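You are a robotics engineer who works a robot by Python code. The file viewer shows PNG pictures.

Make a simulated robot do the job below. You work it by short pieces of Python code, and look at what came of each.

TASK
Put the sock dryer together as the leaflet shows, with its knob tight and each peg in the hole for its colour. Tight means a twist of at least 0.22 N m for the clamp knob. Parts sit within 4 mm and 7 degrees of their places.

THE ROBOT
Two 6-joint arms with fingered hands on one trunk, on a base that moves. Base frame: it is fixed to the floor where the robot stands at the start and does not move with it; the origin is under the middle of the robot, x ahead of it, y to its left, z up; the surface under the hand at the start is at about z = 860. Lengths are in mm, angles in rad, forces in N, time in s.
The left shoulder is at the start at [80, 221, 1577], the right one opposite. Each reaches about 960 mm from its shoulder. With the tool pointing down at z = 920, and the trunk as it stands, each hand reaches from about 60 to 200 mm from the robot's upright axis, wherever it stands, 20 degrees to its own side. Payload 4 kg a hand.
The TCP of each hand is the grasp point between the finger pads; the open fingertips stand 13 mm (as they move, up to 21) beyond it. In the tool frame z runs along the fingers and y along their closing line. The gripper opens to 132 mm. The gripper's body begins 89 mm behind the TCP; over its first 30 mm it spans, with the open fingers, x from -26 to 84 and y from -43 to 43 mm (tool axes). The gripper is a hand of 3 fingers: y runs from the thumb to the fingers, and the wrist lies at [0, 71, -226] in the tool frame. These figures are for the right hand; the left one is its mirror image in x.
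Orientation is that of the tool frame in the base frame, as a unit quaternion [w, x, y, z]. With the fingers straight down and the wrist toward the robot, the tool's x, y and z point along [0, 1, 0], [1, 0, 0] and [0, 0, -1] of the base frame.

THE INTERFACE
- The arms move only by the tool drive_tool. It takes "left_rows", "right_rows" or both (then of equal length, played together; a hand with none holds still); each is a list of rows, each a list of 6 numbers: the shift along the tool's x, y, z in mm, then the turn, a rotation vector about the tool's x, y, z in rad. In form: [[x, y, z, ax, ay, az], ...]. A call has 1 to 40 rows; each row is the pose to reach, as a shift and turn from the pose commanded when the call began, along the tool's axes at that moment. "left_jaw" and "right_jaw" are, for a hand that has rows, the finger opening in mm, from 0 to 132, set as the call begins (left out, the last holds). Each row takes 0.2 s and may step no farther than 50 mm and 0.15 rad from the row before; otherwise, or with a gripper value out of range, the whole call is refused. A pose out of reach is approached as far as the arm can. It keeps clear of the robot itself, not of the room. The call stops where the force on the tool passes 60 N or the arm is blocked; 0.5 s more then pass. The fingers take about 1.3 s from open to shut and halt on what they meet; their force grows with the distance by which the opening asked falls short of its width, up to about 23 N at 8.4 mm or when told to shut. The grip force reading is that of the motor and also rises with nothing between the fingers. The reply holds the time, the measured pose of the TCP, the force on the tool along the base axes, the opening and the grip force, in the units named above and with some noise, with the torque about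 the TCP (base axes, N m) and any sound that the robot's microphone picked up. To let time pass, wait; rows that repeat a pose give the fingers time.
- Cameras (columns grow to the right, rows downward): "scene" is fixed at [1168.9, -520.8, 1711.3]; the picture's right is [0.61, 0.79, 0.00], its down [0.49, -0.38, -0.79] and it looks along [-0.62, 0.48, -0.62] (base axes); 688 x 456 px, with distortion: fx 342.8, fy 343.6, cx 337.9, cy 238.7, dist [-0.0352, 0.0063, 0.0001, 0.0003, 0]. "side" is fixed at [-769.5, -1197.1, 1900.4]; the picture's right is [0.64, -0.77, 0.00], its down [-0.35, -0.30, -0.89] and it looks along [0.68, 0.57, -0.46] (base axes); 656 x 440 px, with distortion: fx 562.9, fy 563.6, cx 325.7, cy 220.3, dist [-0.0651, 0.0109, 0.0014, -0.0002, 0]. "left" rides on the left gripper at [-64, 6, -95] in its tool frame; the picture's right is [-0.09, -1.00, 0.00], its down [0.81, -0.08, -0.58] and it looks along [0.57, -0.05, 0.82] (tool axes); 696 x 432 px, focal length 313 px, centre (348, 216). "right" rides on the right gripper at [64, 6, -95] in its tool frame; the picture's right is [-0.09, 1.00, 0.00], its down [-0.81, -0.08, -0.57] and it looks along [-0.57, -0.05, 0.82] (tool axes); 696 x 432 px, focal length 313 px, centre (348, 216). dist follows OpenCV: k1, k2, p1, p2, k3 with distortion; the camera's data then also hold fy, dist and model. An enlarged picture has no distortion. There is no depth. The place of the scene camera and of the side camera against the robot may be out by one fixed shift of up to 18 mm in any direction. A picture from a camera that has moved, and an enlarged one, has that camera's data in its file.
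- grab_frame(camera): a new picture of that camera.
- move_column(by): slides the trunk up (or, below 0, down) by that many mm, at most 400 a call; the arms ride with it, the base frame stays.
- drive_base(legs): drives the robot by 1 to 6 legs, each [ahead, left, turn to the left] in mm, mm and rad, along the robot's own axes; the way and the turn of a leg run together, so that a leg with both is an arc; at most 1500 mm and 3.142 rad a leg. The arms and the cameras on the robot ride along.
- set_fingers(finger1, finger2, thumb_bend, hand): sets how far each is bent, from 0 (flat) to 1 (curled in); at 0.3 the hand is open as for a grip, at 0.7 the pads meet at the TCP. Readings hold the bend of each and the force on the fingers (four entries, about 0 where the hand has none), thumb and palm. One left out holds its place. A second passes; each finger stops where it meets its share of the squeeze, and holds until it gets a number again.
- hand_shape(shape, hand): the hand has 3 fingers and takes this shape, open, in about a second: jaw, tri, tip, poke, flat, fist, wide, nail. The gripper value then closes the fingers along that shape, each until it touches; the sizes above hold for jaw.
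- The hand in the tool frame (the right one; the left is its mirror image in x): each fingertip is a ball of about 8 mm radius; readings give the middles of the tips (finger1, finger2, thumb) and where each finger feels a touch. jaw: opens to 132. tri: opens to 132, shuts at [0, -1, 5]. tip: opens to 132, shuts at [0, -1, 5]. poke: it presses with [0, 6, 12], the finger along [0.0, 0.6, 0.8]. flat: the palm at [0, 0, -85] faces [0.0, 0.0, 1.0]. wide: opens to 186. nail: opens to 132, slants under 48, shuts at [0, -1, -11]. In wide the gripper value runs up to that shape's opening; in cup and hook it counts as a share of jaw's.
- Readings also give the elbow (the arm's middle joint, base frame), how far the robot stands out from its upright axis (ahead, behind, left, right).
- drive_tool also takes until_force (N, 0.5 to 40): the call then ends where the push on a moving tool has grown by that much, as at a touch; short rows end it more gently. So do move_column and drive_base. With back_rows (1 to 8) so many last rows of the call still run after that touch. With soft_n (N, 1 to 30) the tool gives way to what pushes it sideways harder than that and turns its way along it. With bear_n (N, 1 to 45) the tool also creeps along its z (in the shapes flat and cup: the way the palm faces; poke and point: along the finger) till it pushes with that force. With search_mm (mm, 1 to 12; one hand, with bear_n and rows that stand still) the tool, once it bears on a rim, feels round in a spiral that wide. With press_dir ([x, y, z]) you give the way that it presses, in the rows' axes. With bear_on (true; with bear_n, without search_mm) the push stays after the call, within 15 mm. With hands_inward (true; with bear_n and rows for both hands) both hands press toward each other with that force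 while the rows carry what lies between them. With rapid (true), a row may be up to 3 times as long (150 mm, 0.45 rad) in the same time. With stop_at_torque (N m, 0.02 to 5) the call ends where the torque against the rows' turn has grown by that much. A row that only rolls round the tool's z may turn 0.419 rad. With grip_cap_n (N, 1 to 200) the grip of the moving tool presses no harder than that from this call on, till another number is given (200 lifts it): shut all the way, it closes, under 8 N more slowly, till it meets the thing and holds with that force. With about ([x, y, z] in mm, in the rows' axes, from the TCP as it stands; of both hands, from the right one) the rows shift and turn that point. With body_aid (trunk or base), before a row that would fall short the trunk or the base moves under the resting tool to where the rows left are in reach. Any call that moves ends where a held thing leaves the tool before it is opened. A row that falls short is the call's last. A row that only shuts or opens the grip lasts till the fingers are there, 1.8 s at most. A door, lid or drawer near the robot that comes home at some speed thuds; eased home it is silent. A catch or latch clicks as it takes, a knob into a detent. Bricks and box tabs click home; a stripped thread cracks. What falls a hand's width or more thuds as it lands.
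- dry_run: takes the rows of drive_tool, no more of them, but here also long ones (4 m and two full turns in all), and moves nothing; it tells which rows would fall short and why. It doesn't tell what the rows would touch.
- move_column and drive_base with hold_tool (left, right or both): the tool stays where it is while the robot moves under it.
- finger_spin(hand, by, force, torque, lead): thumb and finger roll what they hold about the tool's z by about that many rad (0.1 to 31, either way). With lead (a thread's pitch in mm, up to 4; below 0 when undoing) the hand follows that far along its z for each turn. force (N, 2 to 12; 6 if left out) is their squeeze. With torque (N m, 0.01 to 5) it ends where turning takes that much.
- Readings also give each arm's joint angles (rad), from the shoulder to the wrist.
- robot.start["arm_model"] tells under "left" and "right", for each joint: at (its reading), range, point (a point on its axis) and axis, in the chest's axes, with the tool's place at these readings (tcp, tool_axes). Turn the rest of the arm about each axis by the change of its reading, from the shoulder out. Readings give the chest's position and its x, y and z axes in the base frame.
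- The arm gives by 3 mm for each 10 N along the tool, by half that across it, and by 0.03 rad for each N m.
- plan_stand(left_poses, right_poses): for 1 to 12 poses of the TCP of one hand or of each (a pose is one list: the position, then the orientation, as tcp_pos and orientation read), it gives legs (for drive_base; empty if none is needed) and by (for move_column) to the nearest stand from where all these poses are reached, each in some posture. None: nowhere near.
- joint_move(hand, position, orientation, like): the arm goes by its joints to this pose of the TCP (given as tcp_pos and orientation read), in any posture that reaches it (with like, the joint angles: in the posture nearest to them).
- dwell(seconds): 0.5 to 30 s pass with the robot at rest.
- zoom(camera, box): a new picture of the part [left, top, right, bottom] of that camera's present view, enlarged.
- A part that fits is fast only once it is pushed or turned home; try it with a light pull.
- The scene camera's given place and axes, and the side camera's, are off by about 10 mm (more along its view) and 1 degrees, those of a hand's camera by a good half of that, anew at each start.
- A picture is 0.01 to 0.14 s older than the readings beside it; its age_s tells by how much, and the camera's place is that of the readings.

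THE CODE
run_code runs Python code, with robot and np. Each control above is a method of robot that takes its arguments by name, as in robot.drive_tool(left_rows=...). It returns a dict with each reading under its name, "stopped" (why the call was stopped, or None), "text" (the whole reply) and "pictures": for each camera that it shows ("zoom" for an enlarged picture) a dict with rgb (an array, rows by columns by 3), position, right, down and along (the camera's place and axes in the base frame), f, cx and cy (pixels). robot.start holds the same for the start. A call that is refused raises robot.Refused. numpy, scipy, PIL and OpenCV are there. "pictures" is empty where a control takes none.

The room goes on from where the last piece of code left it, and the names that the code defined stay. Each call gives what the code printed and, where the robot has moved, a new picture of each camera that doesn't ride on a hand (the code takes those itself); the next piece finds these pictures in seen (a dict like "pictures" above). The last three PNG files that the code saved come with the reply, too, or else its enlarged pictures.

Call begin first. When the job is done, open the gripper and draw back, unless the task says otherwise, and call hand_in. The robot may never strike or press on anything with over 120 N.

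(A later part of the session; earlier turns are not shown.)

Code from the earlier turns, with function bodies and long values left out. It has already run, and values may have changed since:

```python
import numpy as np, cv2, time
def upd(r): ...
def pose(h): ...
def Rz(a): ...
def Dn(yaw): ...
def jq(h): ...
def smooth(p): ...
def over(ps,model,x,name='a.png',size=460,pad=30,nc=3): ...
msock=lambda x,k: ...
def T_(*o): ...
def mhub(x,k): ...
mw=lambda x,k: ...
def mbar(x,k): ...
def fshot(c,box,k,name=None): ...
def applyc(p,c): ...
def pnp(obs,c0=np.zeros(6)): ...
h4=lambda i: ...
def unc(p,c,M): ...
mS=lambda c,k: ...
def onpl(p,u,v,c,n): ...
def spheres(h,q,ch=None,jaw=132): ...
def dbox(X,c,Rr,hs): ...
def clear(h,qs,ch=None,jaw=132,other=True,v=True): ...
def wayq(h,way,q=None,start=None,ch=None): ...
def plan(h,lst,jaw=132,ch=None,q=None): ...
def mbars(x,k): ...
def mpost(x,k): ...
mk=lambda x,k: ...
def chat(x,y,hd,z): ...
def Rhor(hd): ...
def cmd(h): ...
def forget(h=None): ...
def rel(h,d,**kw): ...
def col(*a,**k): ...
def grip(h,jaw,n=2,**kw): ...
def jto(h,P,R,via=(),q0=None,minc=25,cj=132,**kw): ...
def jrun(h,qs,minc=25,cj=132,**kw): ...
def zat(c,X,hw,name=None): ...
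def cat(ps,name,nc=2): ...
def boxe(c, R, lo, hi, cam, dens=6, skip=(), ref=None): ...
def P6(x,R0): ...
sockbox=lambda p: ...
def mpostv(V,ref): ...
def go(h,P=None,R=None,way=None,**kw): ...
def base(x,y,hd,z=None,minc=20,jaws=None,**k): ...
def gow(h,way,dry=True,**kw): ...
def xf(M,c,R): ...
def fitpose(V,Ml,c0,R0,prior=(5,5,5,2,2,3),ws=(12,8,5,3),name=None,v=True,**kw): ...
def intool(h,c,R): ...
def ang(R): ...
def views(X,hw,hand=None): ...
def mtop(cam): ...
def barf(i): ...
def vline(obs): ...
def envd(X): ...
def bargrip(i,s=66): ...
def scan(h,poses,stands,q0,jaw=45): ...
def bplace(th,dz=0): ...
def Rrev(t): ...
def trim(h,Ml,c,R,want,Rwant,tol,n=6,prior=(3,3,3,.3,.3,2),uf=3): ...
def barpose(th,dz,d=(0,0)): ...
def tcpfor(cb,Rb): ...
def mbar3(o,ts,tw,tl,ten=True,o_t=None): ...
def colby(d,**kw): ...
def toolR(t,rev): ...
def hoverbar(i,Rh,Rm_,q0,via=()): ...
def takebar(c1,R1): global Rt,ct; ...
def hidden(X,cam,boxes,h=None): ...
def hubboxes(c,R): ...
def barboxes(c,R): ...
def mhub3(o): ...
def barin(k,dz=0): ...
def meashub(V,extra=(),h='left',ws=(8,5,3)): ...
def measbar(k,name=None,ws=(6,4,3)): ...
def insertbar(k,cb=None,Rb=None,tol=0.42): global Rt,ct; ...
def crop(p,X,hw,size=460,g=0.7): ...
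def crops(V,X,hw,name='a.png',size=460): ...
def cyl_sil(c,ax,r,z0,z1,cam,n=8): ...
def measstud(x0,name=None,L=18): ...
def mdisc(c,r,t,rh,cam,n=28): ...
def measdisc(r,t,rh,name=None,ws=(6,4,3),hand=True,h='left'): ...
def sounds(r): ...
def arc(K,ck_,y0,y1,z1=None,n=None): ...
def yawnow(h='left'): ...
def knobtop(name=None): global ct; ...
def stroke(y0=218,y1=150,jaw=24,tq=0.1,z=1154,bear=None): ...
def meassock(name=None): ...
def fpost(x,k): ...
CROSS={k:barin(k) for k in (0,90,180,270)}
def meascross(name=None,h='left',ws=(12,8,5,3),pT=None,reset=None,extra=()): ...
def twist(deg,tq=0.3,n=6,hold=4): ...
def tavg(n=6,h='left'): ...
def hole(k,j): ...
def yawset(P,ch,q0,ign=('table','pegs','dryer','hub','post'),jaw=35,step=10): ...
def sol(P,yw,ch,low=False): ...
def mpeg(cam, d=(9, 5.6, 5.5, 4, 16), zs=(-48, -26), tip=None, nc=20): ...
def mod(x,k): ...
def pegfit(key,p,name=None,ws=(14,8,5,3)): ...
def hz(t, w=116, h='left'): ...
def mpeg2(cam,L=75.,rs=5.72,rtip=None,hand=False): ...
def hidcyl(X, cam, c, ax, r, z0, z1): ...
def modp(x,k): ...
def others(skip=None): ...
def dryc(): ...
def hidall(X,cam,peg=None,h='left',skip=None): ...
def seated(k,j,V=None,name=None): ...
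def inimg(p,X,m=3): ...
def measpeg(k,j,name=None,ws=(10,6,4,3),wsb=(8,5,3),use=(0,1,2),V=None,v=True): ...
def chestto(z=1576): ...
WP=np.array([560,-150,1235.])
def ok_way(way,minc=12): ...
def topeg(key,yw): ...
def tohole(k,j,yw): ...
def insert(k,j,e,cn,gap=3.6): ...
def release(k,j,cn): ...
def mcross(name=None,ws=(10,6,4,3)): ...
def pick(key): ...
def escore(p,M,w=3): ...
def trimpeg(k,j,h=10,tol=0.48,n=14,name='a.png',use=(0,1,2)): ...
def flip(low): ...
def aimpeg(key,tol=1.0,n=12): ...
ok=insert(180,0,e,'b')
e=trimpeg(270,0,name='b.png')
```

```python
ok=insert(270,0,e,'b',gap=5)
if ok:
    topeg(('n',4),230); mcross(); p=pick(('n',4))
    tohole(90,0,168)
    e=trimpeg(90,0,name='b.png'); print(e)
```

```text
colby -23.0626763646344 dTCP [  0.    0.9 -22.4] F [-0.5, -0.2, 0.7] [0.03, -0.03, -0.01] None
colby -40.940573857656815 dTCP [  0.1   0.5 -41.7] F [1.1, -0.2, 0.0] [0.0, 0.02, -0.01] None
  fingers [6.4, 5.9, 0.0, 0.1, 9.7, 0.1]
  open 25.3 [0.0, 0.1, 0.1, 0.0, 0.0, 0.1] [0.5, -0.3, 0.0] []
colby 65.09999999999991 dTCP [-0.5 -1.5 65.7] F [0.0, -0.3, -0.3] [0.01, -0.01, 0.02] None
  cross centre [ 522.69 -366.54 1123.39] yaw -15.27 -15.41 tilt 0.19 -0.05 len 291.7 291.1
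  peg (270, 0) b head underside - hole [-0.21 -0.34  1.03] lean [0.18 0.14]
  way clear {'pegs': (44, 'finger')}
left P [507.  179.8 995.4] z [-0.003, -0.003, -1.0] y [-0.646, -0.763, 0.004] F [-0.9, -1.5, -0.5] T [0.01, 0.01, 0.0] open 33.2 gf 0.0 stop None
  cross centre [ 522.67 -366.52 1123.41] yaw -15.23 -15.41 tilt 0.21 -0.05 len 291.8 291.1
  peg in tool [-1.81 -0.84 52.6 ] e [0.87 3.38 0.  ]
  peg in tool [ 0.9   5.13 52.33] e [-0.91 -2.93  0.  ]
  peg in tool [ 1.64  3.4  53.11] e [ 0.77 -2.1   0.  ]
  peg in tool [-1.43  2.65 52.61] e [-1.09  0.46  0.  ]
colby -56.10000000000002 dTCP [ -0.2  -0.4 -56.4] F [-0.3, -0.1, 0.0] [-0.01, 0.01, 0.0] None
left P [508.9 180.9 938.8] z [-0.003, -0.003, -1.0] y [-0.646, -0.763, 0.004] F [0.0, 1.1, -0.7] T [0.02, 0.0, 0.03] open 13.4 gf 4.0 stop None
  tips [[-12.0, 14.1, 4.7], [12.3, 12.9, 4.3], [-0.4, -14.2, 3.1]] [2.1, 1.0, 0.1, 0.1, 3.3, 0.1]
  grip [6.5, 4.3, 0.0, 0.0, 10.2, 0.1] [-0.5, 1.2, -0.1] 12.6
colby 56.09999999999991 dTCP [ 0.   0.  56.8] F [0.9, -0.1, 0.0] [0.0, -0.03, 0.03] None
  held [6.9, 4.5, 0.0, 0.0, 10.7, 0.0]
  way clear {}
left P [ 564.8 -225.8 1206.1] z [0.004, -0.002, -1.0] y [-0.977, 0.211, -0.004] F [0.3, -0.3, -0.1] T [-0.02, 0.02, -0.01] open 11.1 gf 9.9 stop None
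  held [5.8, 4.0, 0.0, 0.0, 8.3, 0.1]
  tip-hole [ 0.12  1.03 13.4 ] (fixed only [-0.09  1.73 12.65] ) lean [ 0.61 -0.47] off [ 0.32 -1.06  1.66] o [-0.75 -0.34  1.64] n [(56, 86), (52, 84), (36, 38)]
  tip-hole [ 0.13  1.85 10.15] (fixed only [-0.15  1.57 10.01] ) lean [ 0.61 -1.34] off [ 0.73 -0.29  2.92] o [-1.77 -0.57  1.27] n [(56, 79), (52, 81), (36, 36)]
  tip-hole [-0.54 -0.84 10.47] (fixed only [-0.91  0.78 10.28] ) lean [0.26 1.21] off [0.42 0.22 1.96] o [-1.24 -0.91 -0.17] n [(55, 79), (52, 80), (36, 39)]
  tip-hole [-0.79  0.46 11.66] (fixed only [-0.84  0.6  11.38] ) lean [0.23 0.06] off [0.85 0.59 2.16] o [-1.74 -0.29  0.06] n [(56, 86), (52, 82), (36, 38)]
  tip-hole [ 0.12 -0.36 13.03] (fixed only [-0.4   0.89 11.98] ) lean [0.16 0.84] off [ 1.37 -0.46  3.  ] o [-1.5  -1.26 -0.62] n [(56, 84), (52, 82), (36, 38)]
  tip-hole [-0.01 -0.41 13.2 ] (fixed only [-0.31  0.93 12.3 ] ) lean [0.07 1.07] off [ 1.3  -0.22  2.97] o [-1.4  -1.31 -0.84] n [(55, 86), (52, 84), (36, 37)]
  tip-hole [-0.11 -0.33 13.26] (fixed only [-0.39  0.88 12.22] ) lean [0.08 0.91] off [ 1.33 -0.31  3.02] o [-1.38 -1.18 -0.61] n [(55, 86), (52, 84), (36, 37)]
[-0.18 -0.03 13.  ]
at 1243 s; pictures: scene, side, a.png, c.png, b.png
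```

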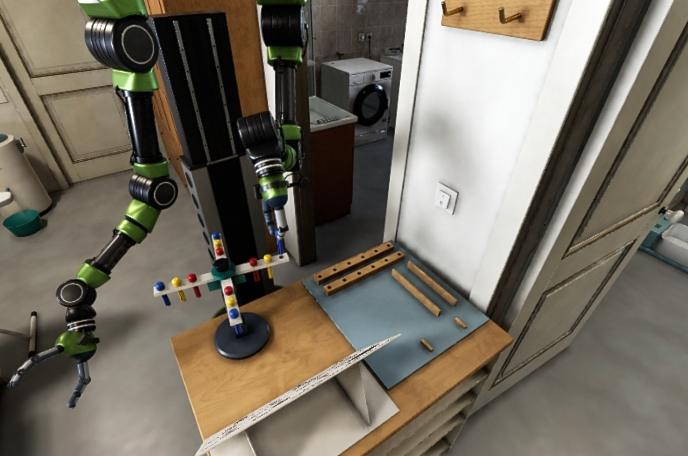

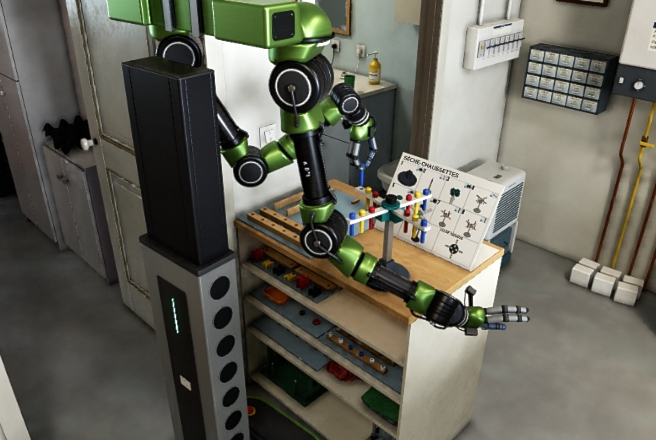

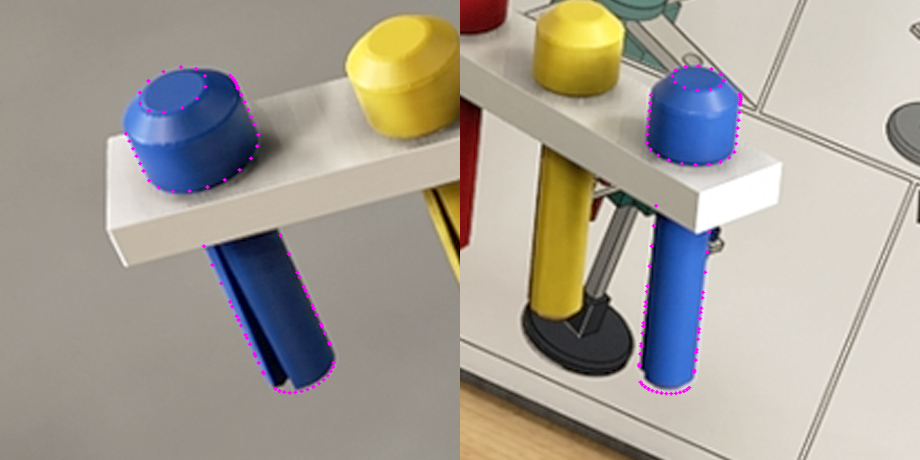

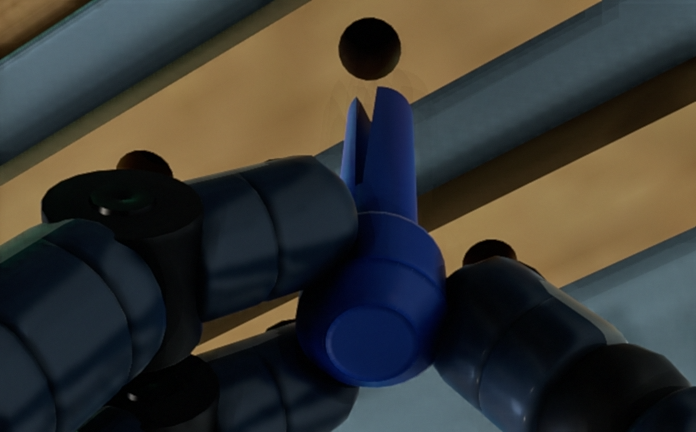

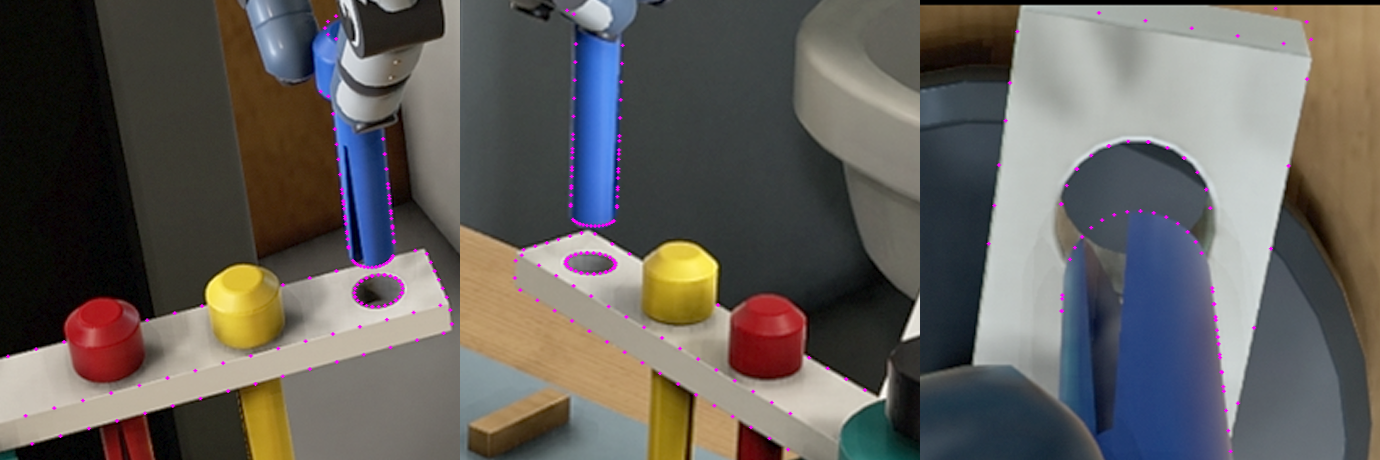

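```python
r=colby(-7,until_force=2)
e,Rp=measpeg(90,0,'b.png'); print(e)
e,Rp=measpeg(90,0,'b.png',ws=(4,3),wsb=(4,3)); print(e)
```

```text
colby -7 dTCP [ 1.3 -1.3 -5.5] F [0.1, 0.5, 0.1] [0.06, 0.01, 0.0] None
  tip-hole [1.56 1.34 6.55] (fixed only [2.17 0.94 5.1 ] ) lean [-0.49 -0.49] off [0.88 0.69 1.82] o [-0.74 -1.07 -0.48] n [(56, 71), (57, 74), (40, 36)]
[1.71 1.24 6.19]
  tip-hole [1.83 1.34 6.36] (fixed only [2.35 1.   5.16] ) lean [-0.72 -0.45] off [0.69 0.76 1.54] o [-0.67 -1.71 -2.64] n [(56, 69), (57, 73), (41, 33)]
[1.96 1.25 6.06]
at 1244 s; pictures: scene, side, b.png
```

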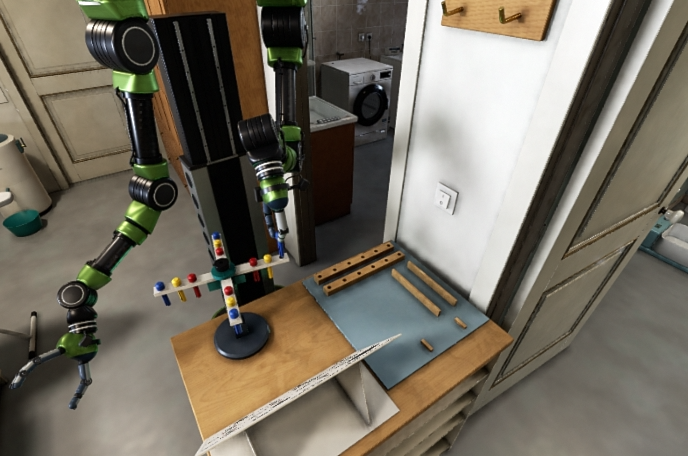

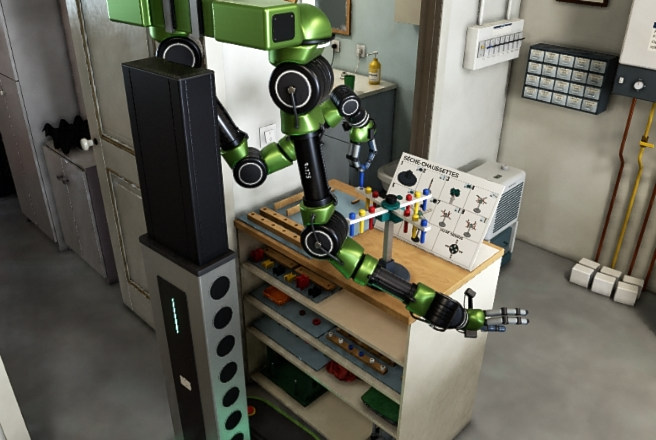

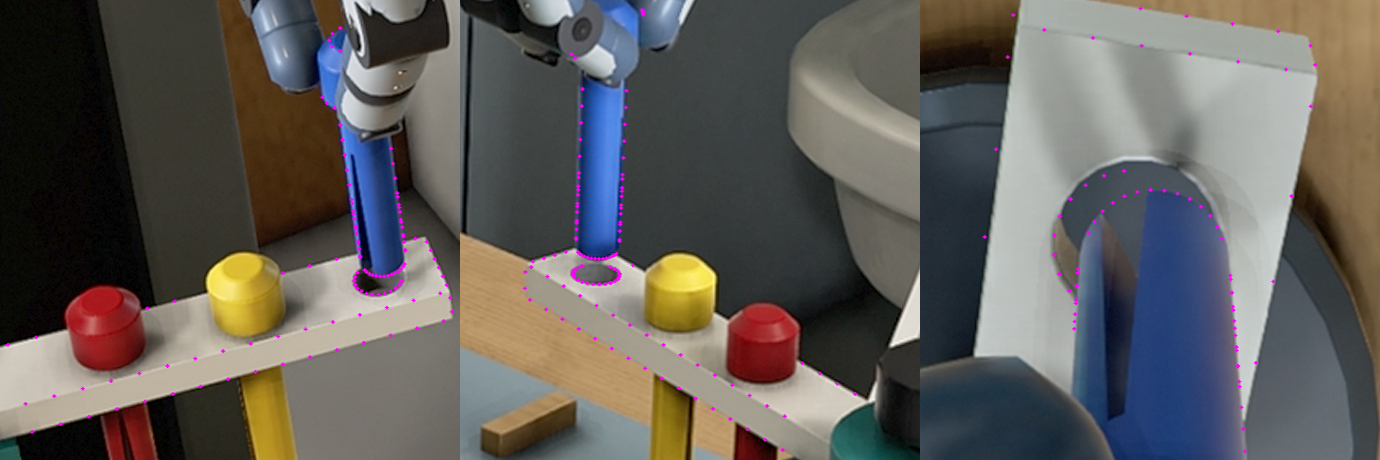

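```python
e=trimpeg(90,0,h=6.5,name='b.png'); print(e)
```

```text
tip-hole [1.58 1.34 6.58] (fixed only [2.23 1.01 5.15] ) lean [-0.52 -0.52] off [0.89 0.65 1.84] o [-0.71 -1.09 -0.55] n [(56, 69), (57, 74), (40, 32)]
  tip-hole [0.32 0.15 5.67] (fixed only [ 0.89 -0.09  4.01] ) lean [-0.71 -0.39] off [1.1  0.69 1.97] o [-0.56 -0.56 -0.13] n [(56, 67), (57, 68), (40, 39)]
[0.46 0.09 5.25]
at 1245 s; pictures: scene, side, b.png
```

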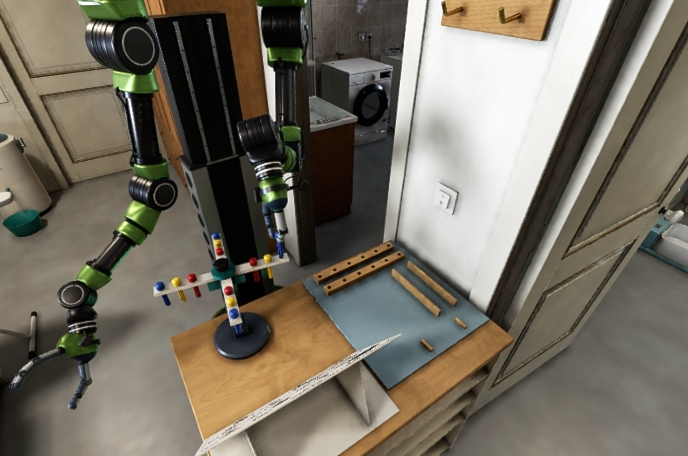

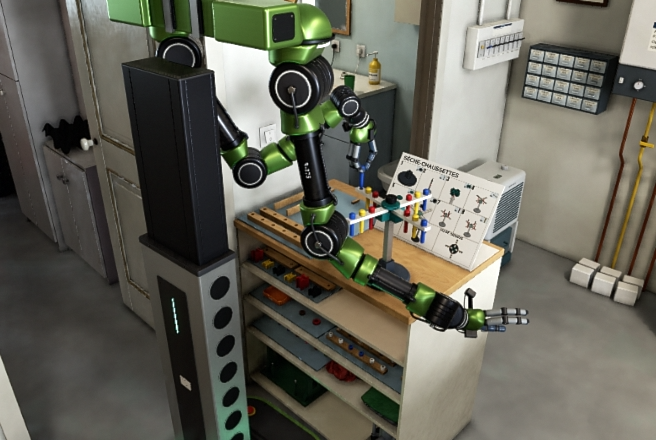

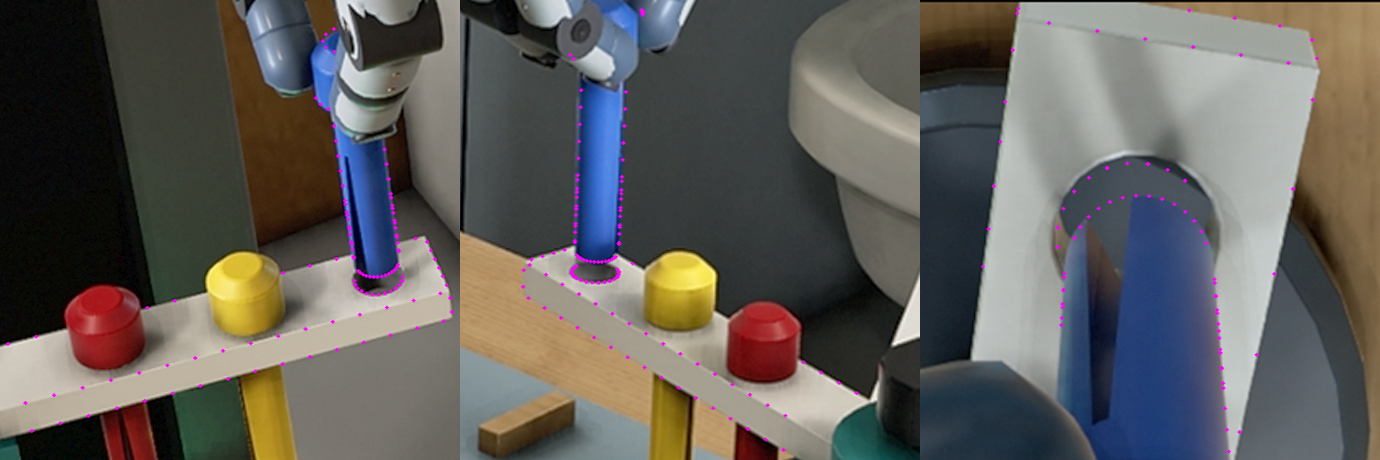

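```python
r=colby(-(e[2]+12),until_force=2)
if not r['stopped']:
    r=colby(-39,until_force=2); print(r['left_finger forces'])
    V=mcross('b.png'); meassock()
```

```text
colby -17.25302334815325 dTCP [  0.5   0.5 -16.9] F [-0.1, -0.1, 0.2] [0.02, -0.02, -0.01] None
colby -39 dTCP [ -1.2   0.6 -40.2] F [-0.9, 0.6, -0.5] [-0.01, 0.01, -0.01] None
[5.8, 3.4, 0.0, 0.1, 7.3, 0.1]
  cross centre [ 522.71 -366.56 1123.47] yaw -15.23 -15.43 tilt 0.21 -0.01 len 291.6 291.0
  socket [ 523.34 -366.72  930.62] [ -0.04  -0.01 -13.53]
at 1250 s; pictures: scene, side, b.png
```

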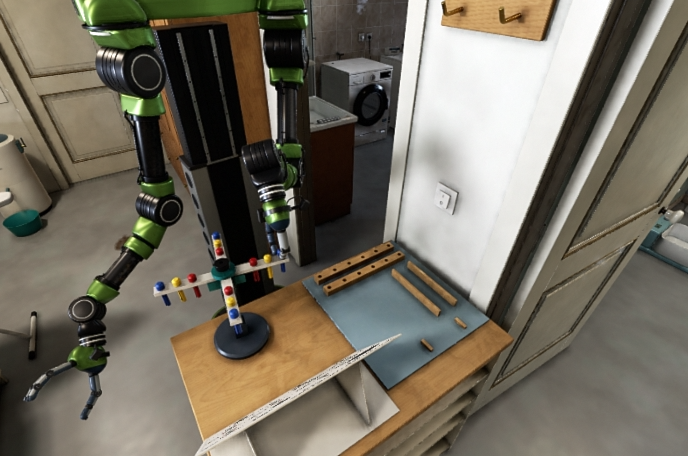

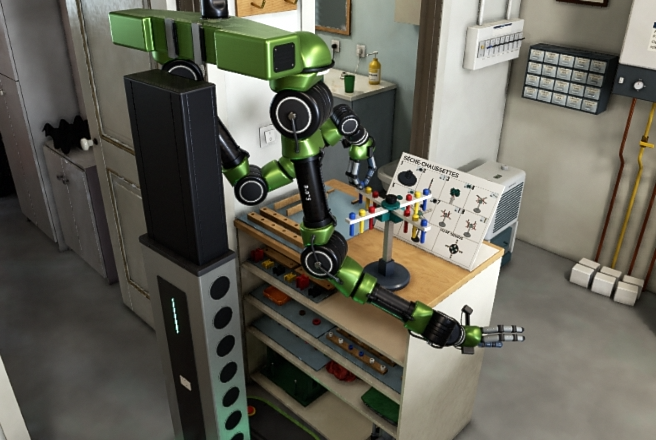

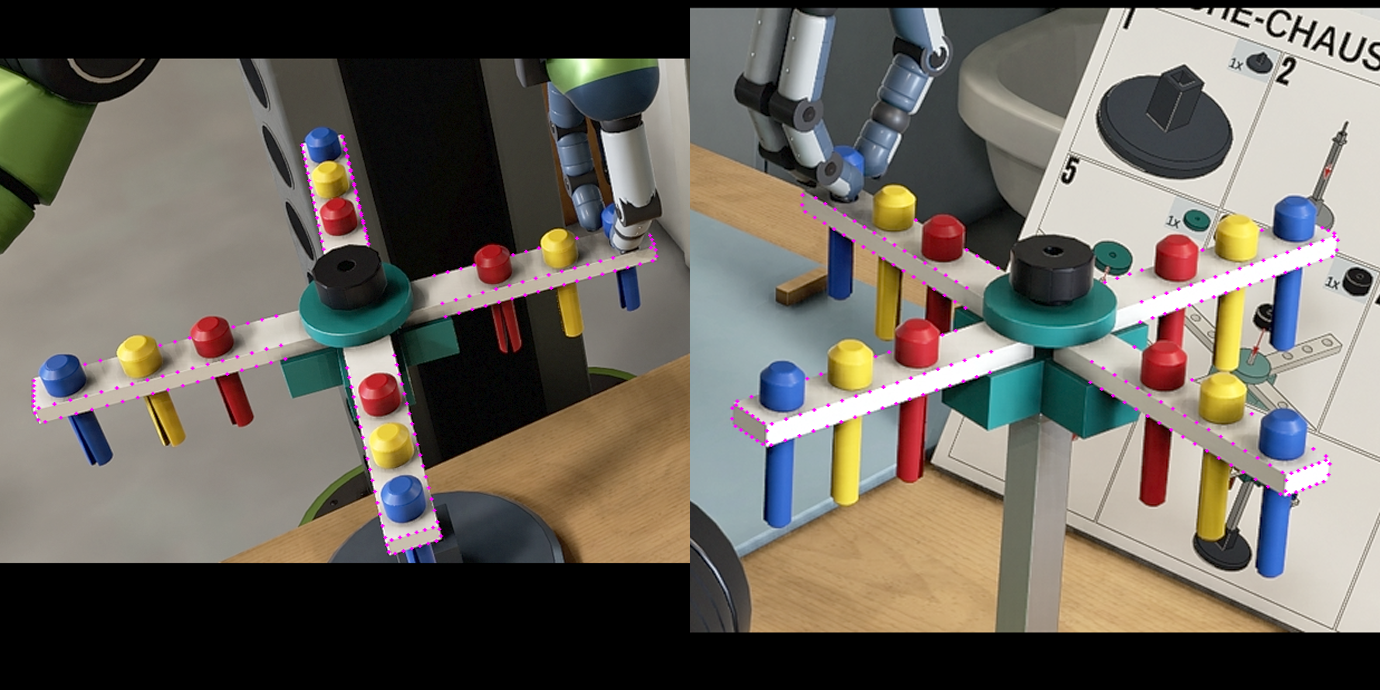

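```python
def cyaw():
    a=CROSS[0][0]-CROSS[180][0]; b=CROSS[90][0]-CROSS[270][0]
    return (np.degrees(np.arctan2(a[1],a[0]))+np.degrees(np.arctan2(b[1],b[0]))-90)/2
tg=Rz(165.5)@[1,0,0]
for it in range(4):
    need=np.radians(-13.4-cyaw())*146
    if need<1.0: break
    d=min(need,3.0)
    r=go('left',cmd('left')[0]+tg*d,cmd('left')[1],step=1.0,hold=2,until_force=2,touch=True,v=False); print(d,r['stopped'],r['left_wrist_force'],r['left_finger forces'])
    mcross('b.png',ws=(14,10,6,4,3))
    if r['stopped']: break
meassock()
```

```text
3.0 None [0.8, -0.2, -0.6] [5.7, 3.4, 0.0, 0.0, 7.3, 0.0]
  cross centre [ 521.58 -366.52 1123.35] yaw -14.62 -14.66 tilt 0.56 -0.00 len 290.9 291.1
3.0 None [0.5, 0.6, 0.3] [5.7, 3.4, 0.1, 0.0, 7.5, 0.0]
  cross centre [ 521.6  -366.07 1123.33] yaw -13.40 -13.51 tilt 0.53 -0.04 len 291.6 291.2
  socket [ 523.45 -366.24  930.63] [ -0.49  -0.2  -13.31]
at 1253 s; pictures: scene, side, b.png
```

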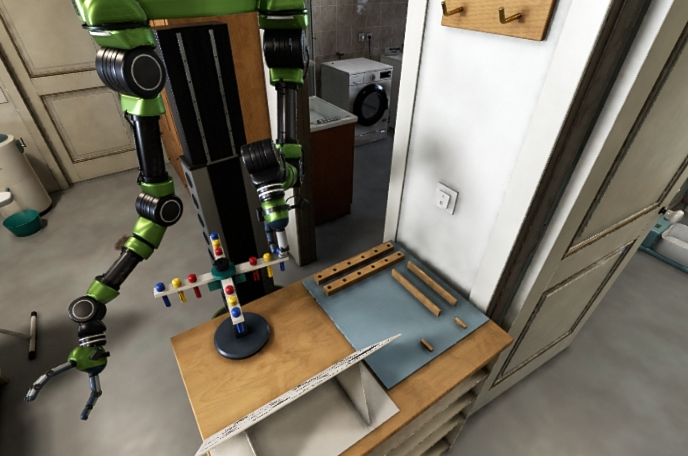

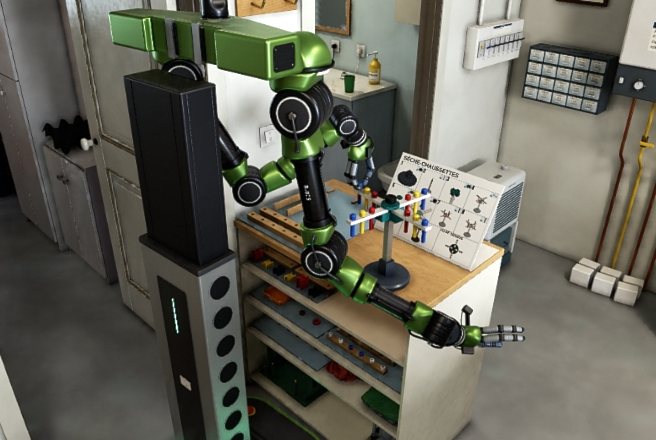

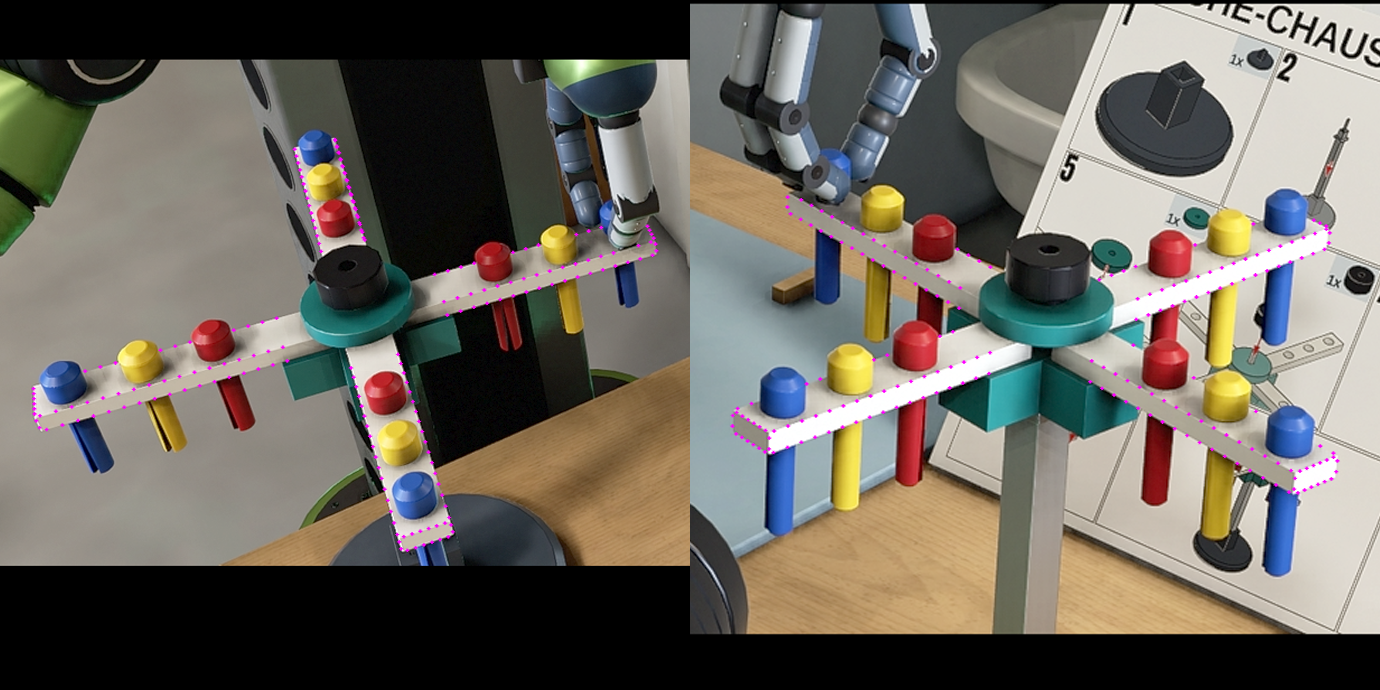

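```python
r=colby(-3,until_force=2)
release(90,0,'b')
P,Rm=pose('left')
way=[(np.r_[P[:2],1228],Rm),(np.array([560,-120,1235.]),Dn(175))]
ok_way(way); go('left',way=way,jaw=60)
V=mcross('b.png'); meassock()
for k in (0,90,180,270):
    for j in (2,1,0): seated(k,j)
```

```text
colby -3 dTCP [ 0.2 -0.4 -3.2] F [0.2, -0.5, 0.0] [0.02, -0.05, -0.01] None
  open 23.3 [0.1, 0.0, 0.0, 0.0, 0.1, 0.0] [0.7, -1.2, -0.3] []
colby 64.20000000000005 dTCP [-0.1  0.3 63. ] F [-0.3, -0.1, 0.0] [-0.03, -0.01, 0.02] None
  cross centre [ 522.62 -366.12 1123.55] yaw -13.00 -13.07 tilt 0.21 -0.07 len 292.0 291.0
  peg (90, 0) b head underside - hole [-0.69 -0.16  0.95] lean [-0.79 -0.42]
  way clear {}
left P [ 560.4 -119.2 1234.6] z [0.0, 0.0, -1.0] y [-0.996, 0.086, 0.0] F [-0.1, 0.7, -0.6] T [-0.04, -0.02, -0.02] open 59.1 gf 0.2 stop None
  cross centre [ 522.6  -366.12 1123.54] yaw -12.99 -13.06 tilt 0.21 -0.07 len 292.0 291.0
  socket [ 523.38 -366.19  930.53] [ -1.07  -0.11 -13.27]
  peg (0, 2) r head underside - hole [0.11 0.81 0.25] lean [1.1  0.75]
  peg (0, 1) y head underside - hole [1.   0.92 0.5 ] lean [-3.34 -1.64]
  peg (0, 0) b head underside - hole [-0.09  0.35  0.65] lean [0.31 0.  ]
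  peg (90, 2) r head underside - hole [-0.27  0.19  1.05] lean [ 0.55 -0.43]
  peg (90, 1) y head underside - hole [0.75 0.53 1.07] lean [ 0.39 -0.16]
  peg (90, 0) b head underside - hole [-0.64 -0.18  0.94] lean [-0.78 -0.44]
  peg (180, 2) r head underside - hole [0.88 0.32 0.84] lean [-1.91 -1.44]
  peg (180, 1) y head underside - hole [0.96 0.27 0.8 ] lean [-2.13 -1.35]
  peg (180, 0) b head underside - hole [1.37 0.55 0.83] lean [-1.93 -1.28]
  peg (270, 2) r head underside - hole [-0.55 -0.15  1.2 ] lean [0.43 0.04]
  peg (270, 1) y head underside - hole [0.25 0.21 1.1 ] lean [0.14 0.16]
  peg (270, 0) b head underside - hole [-0.44 -0.26  0.98] lean [0.44 0.2 ]
at 1261 s; pictures: scene, side, a.png, b.png
```

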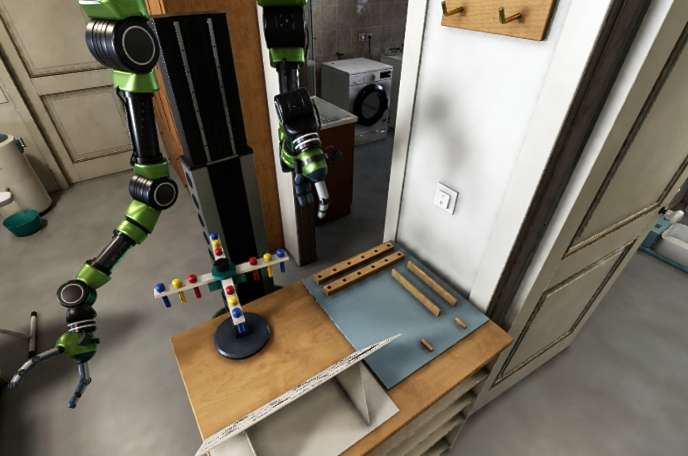

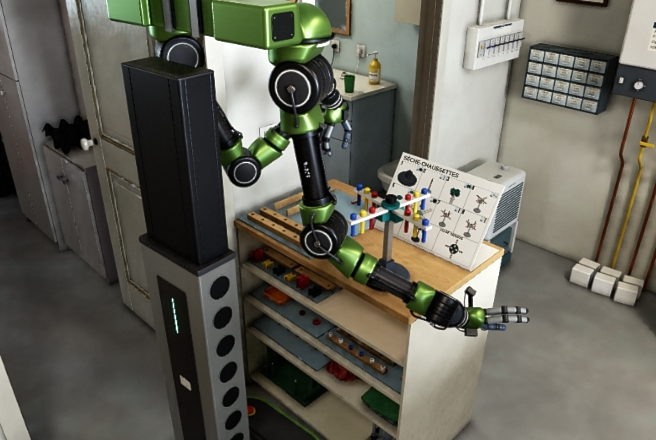

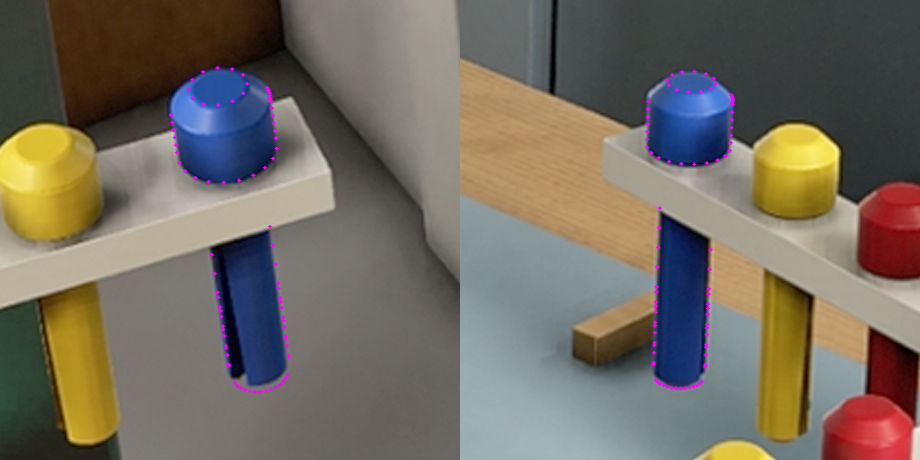

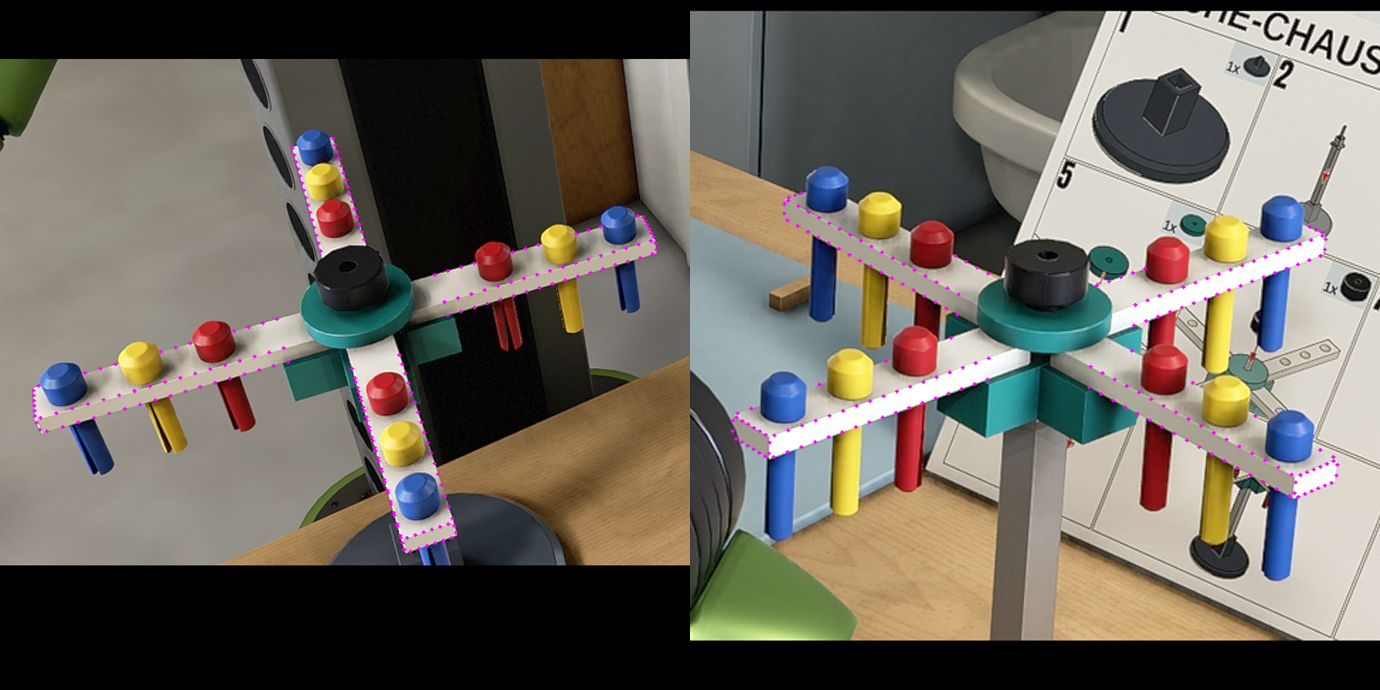

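```python
r=grip('left',110,4)
base(-80,-120,0); r=upd(robot.dwell(seconds=3)); print(sounds(r))
V=mcross(); 
a=zat('scene',np.array([522,-367,1010.]),190); b=zat('side',np.array([522,-367,1010.]),190)
cat([a,b,zat('side',np.array([522,-367,900.]),60),zat('side',np.array([522,-367,1130.]),40)],'a.png')
ims=[]
for c in ('scene','side'):
    n=robot.grab_frame(camera=c)['pictures'][c]; ims+=[robot.start['pictures'][c],n]
cat(ims,'b.png')
```

```text
left P [ 560.4 -119.1 1234.6] z [-0.001, 0.001, -1.0] y [-0.996, 0.086, 0.001] F [-0.1, 0.1, -0.5] T [0.01, -0.01, -0.01] open 111.3 gf 0.0 stop None
  tips [[-11.8, 63.4, 5.7], [11.8, 63.0, 6.4], [0.1, -64.1, 3.7]] [0.1, 0.1, 0.0, 0.1, 0.0, 0.0]
base [-84.3, -119.5, -0.0] [-77.8, -121.8, 1573.6] None
[]
  cross centre [ 522.64 -366.13 1123.53] yaw -12.99 -13.07 tilt 0.21 -0.09 len 291.9 291.1
at 1268 s; pictures: scene, side, a.png, b.png
```

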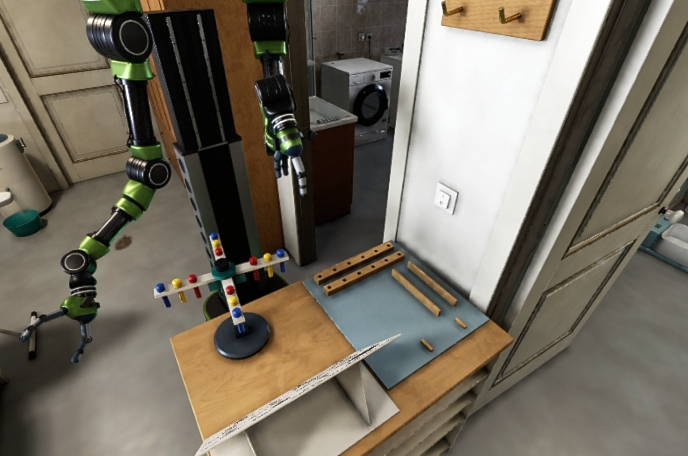

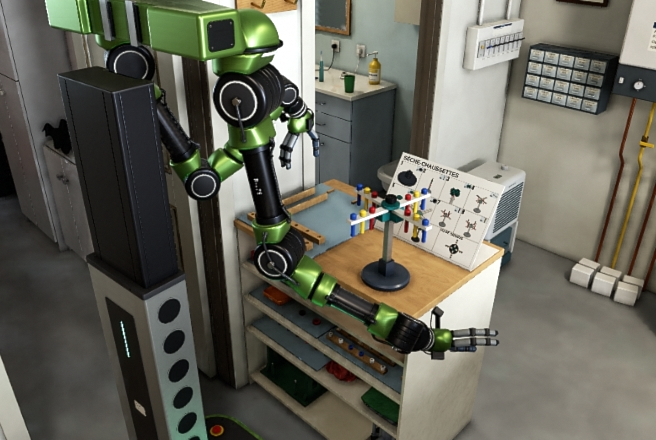

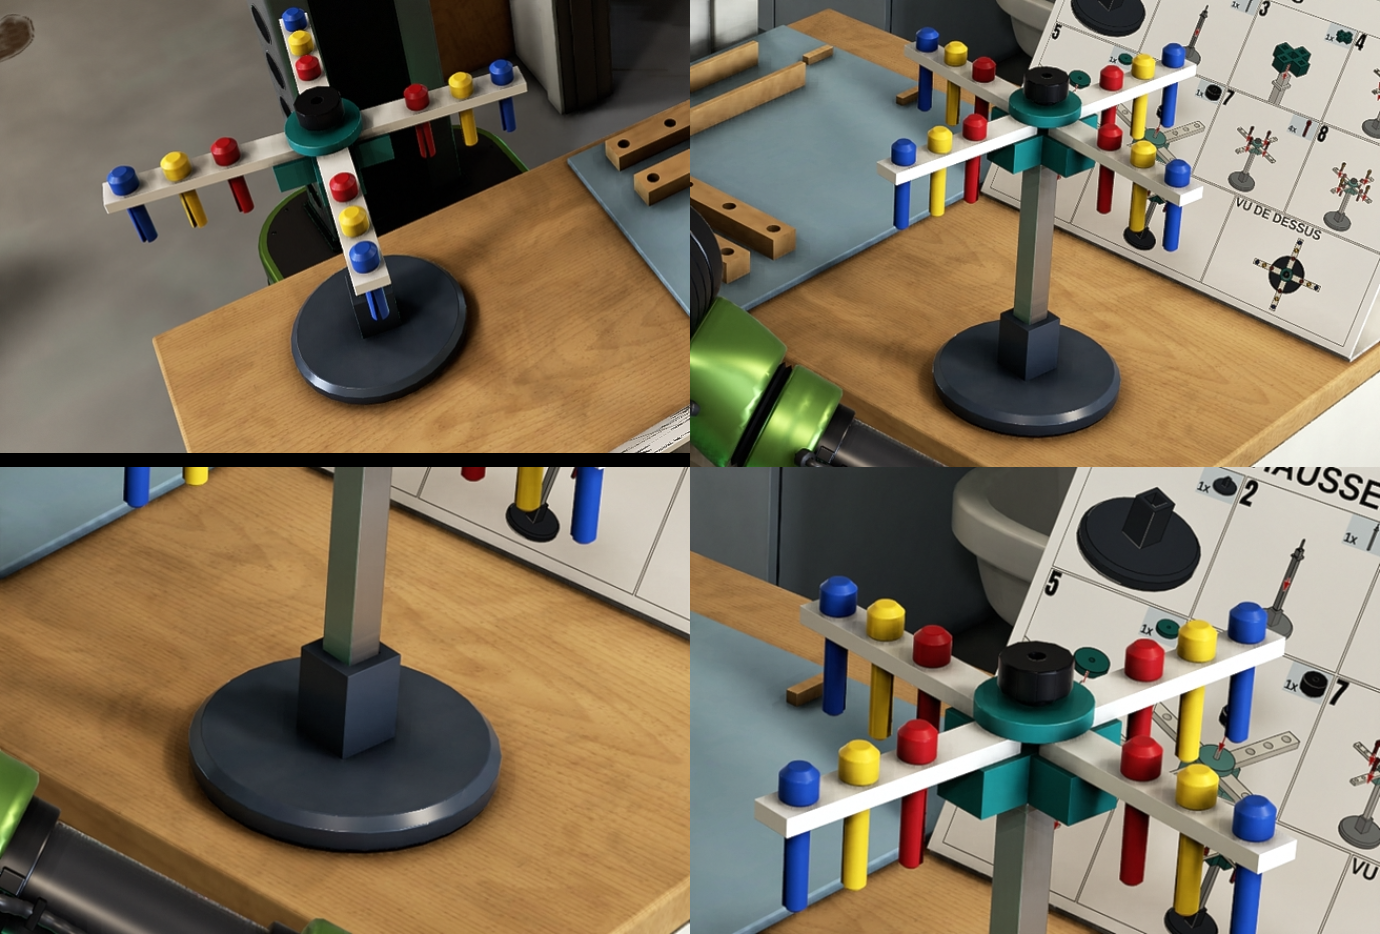

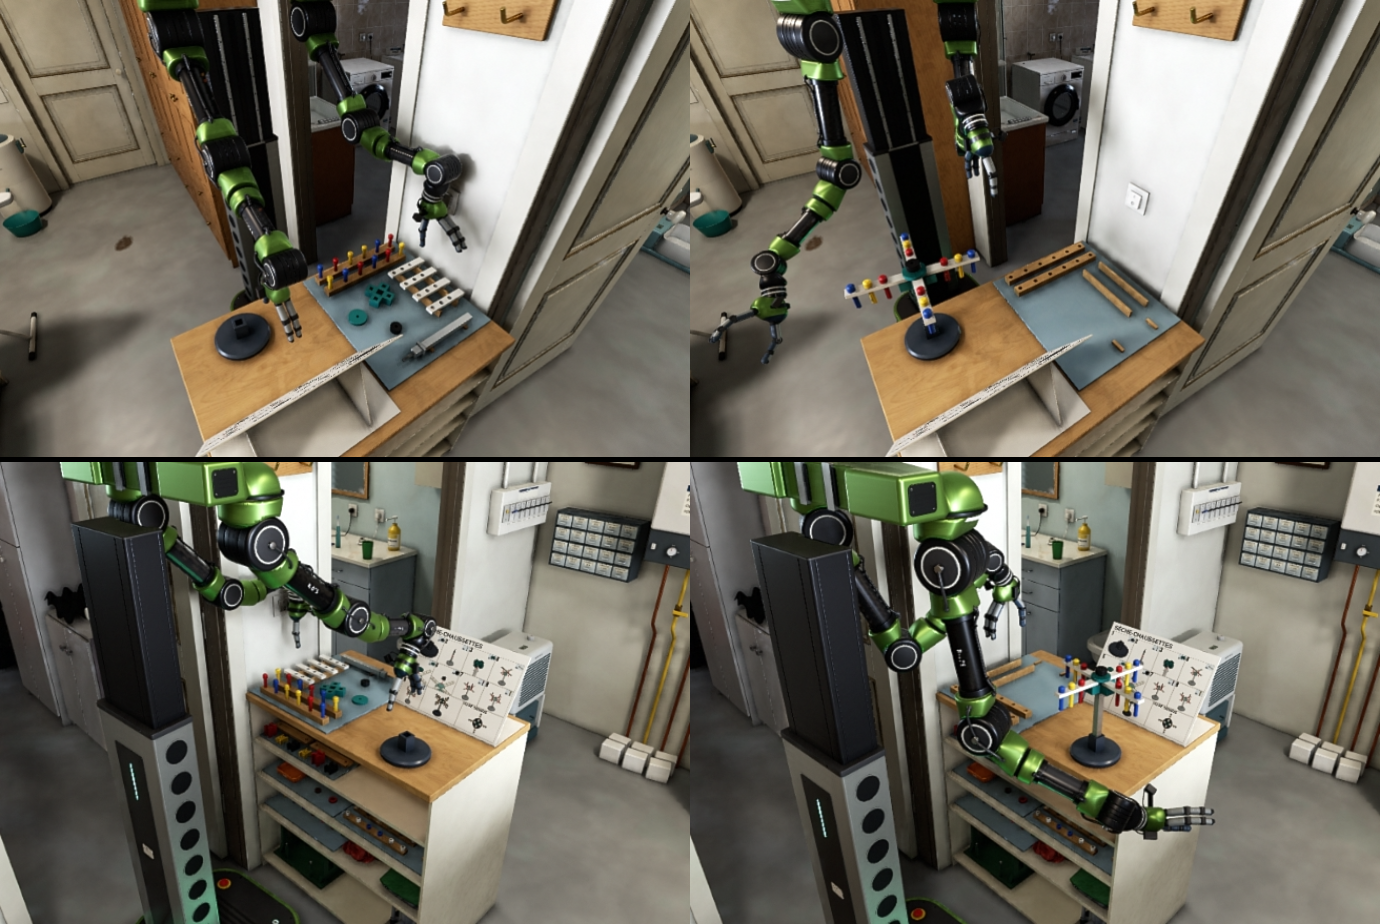

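Request:
hand_in()

```text
Handed in.
```

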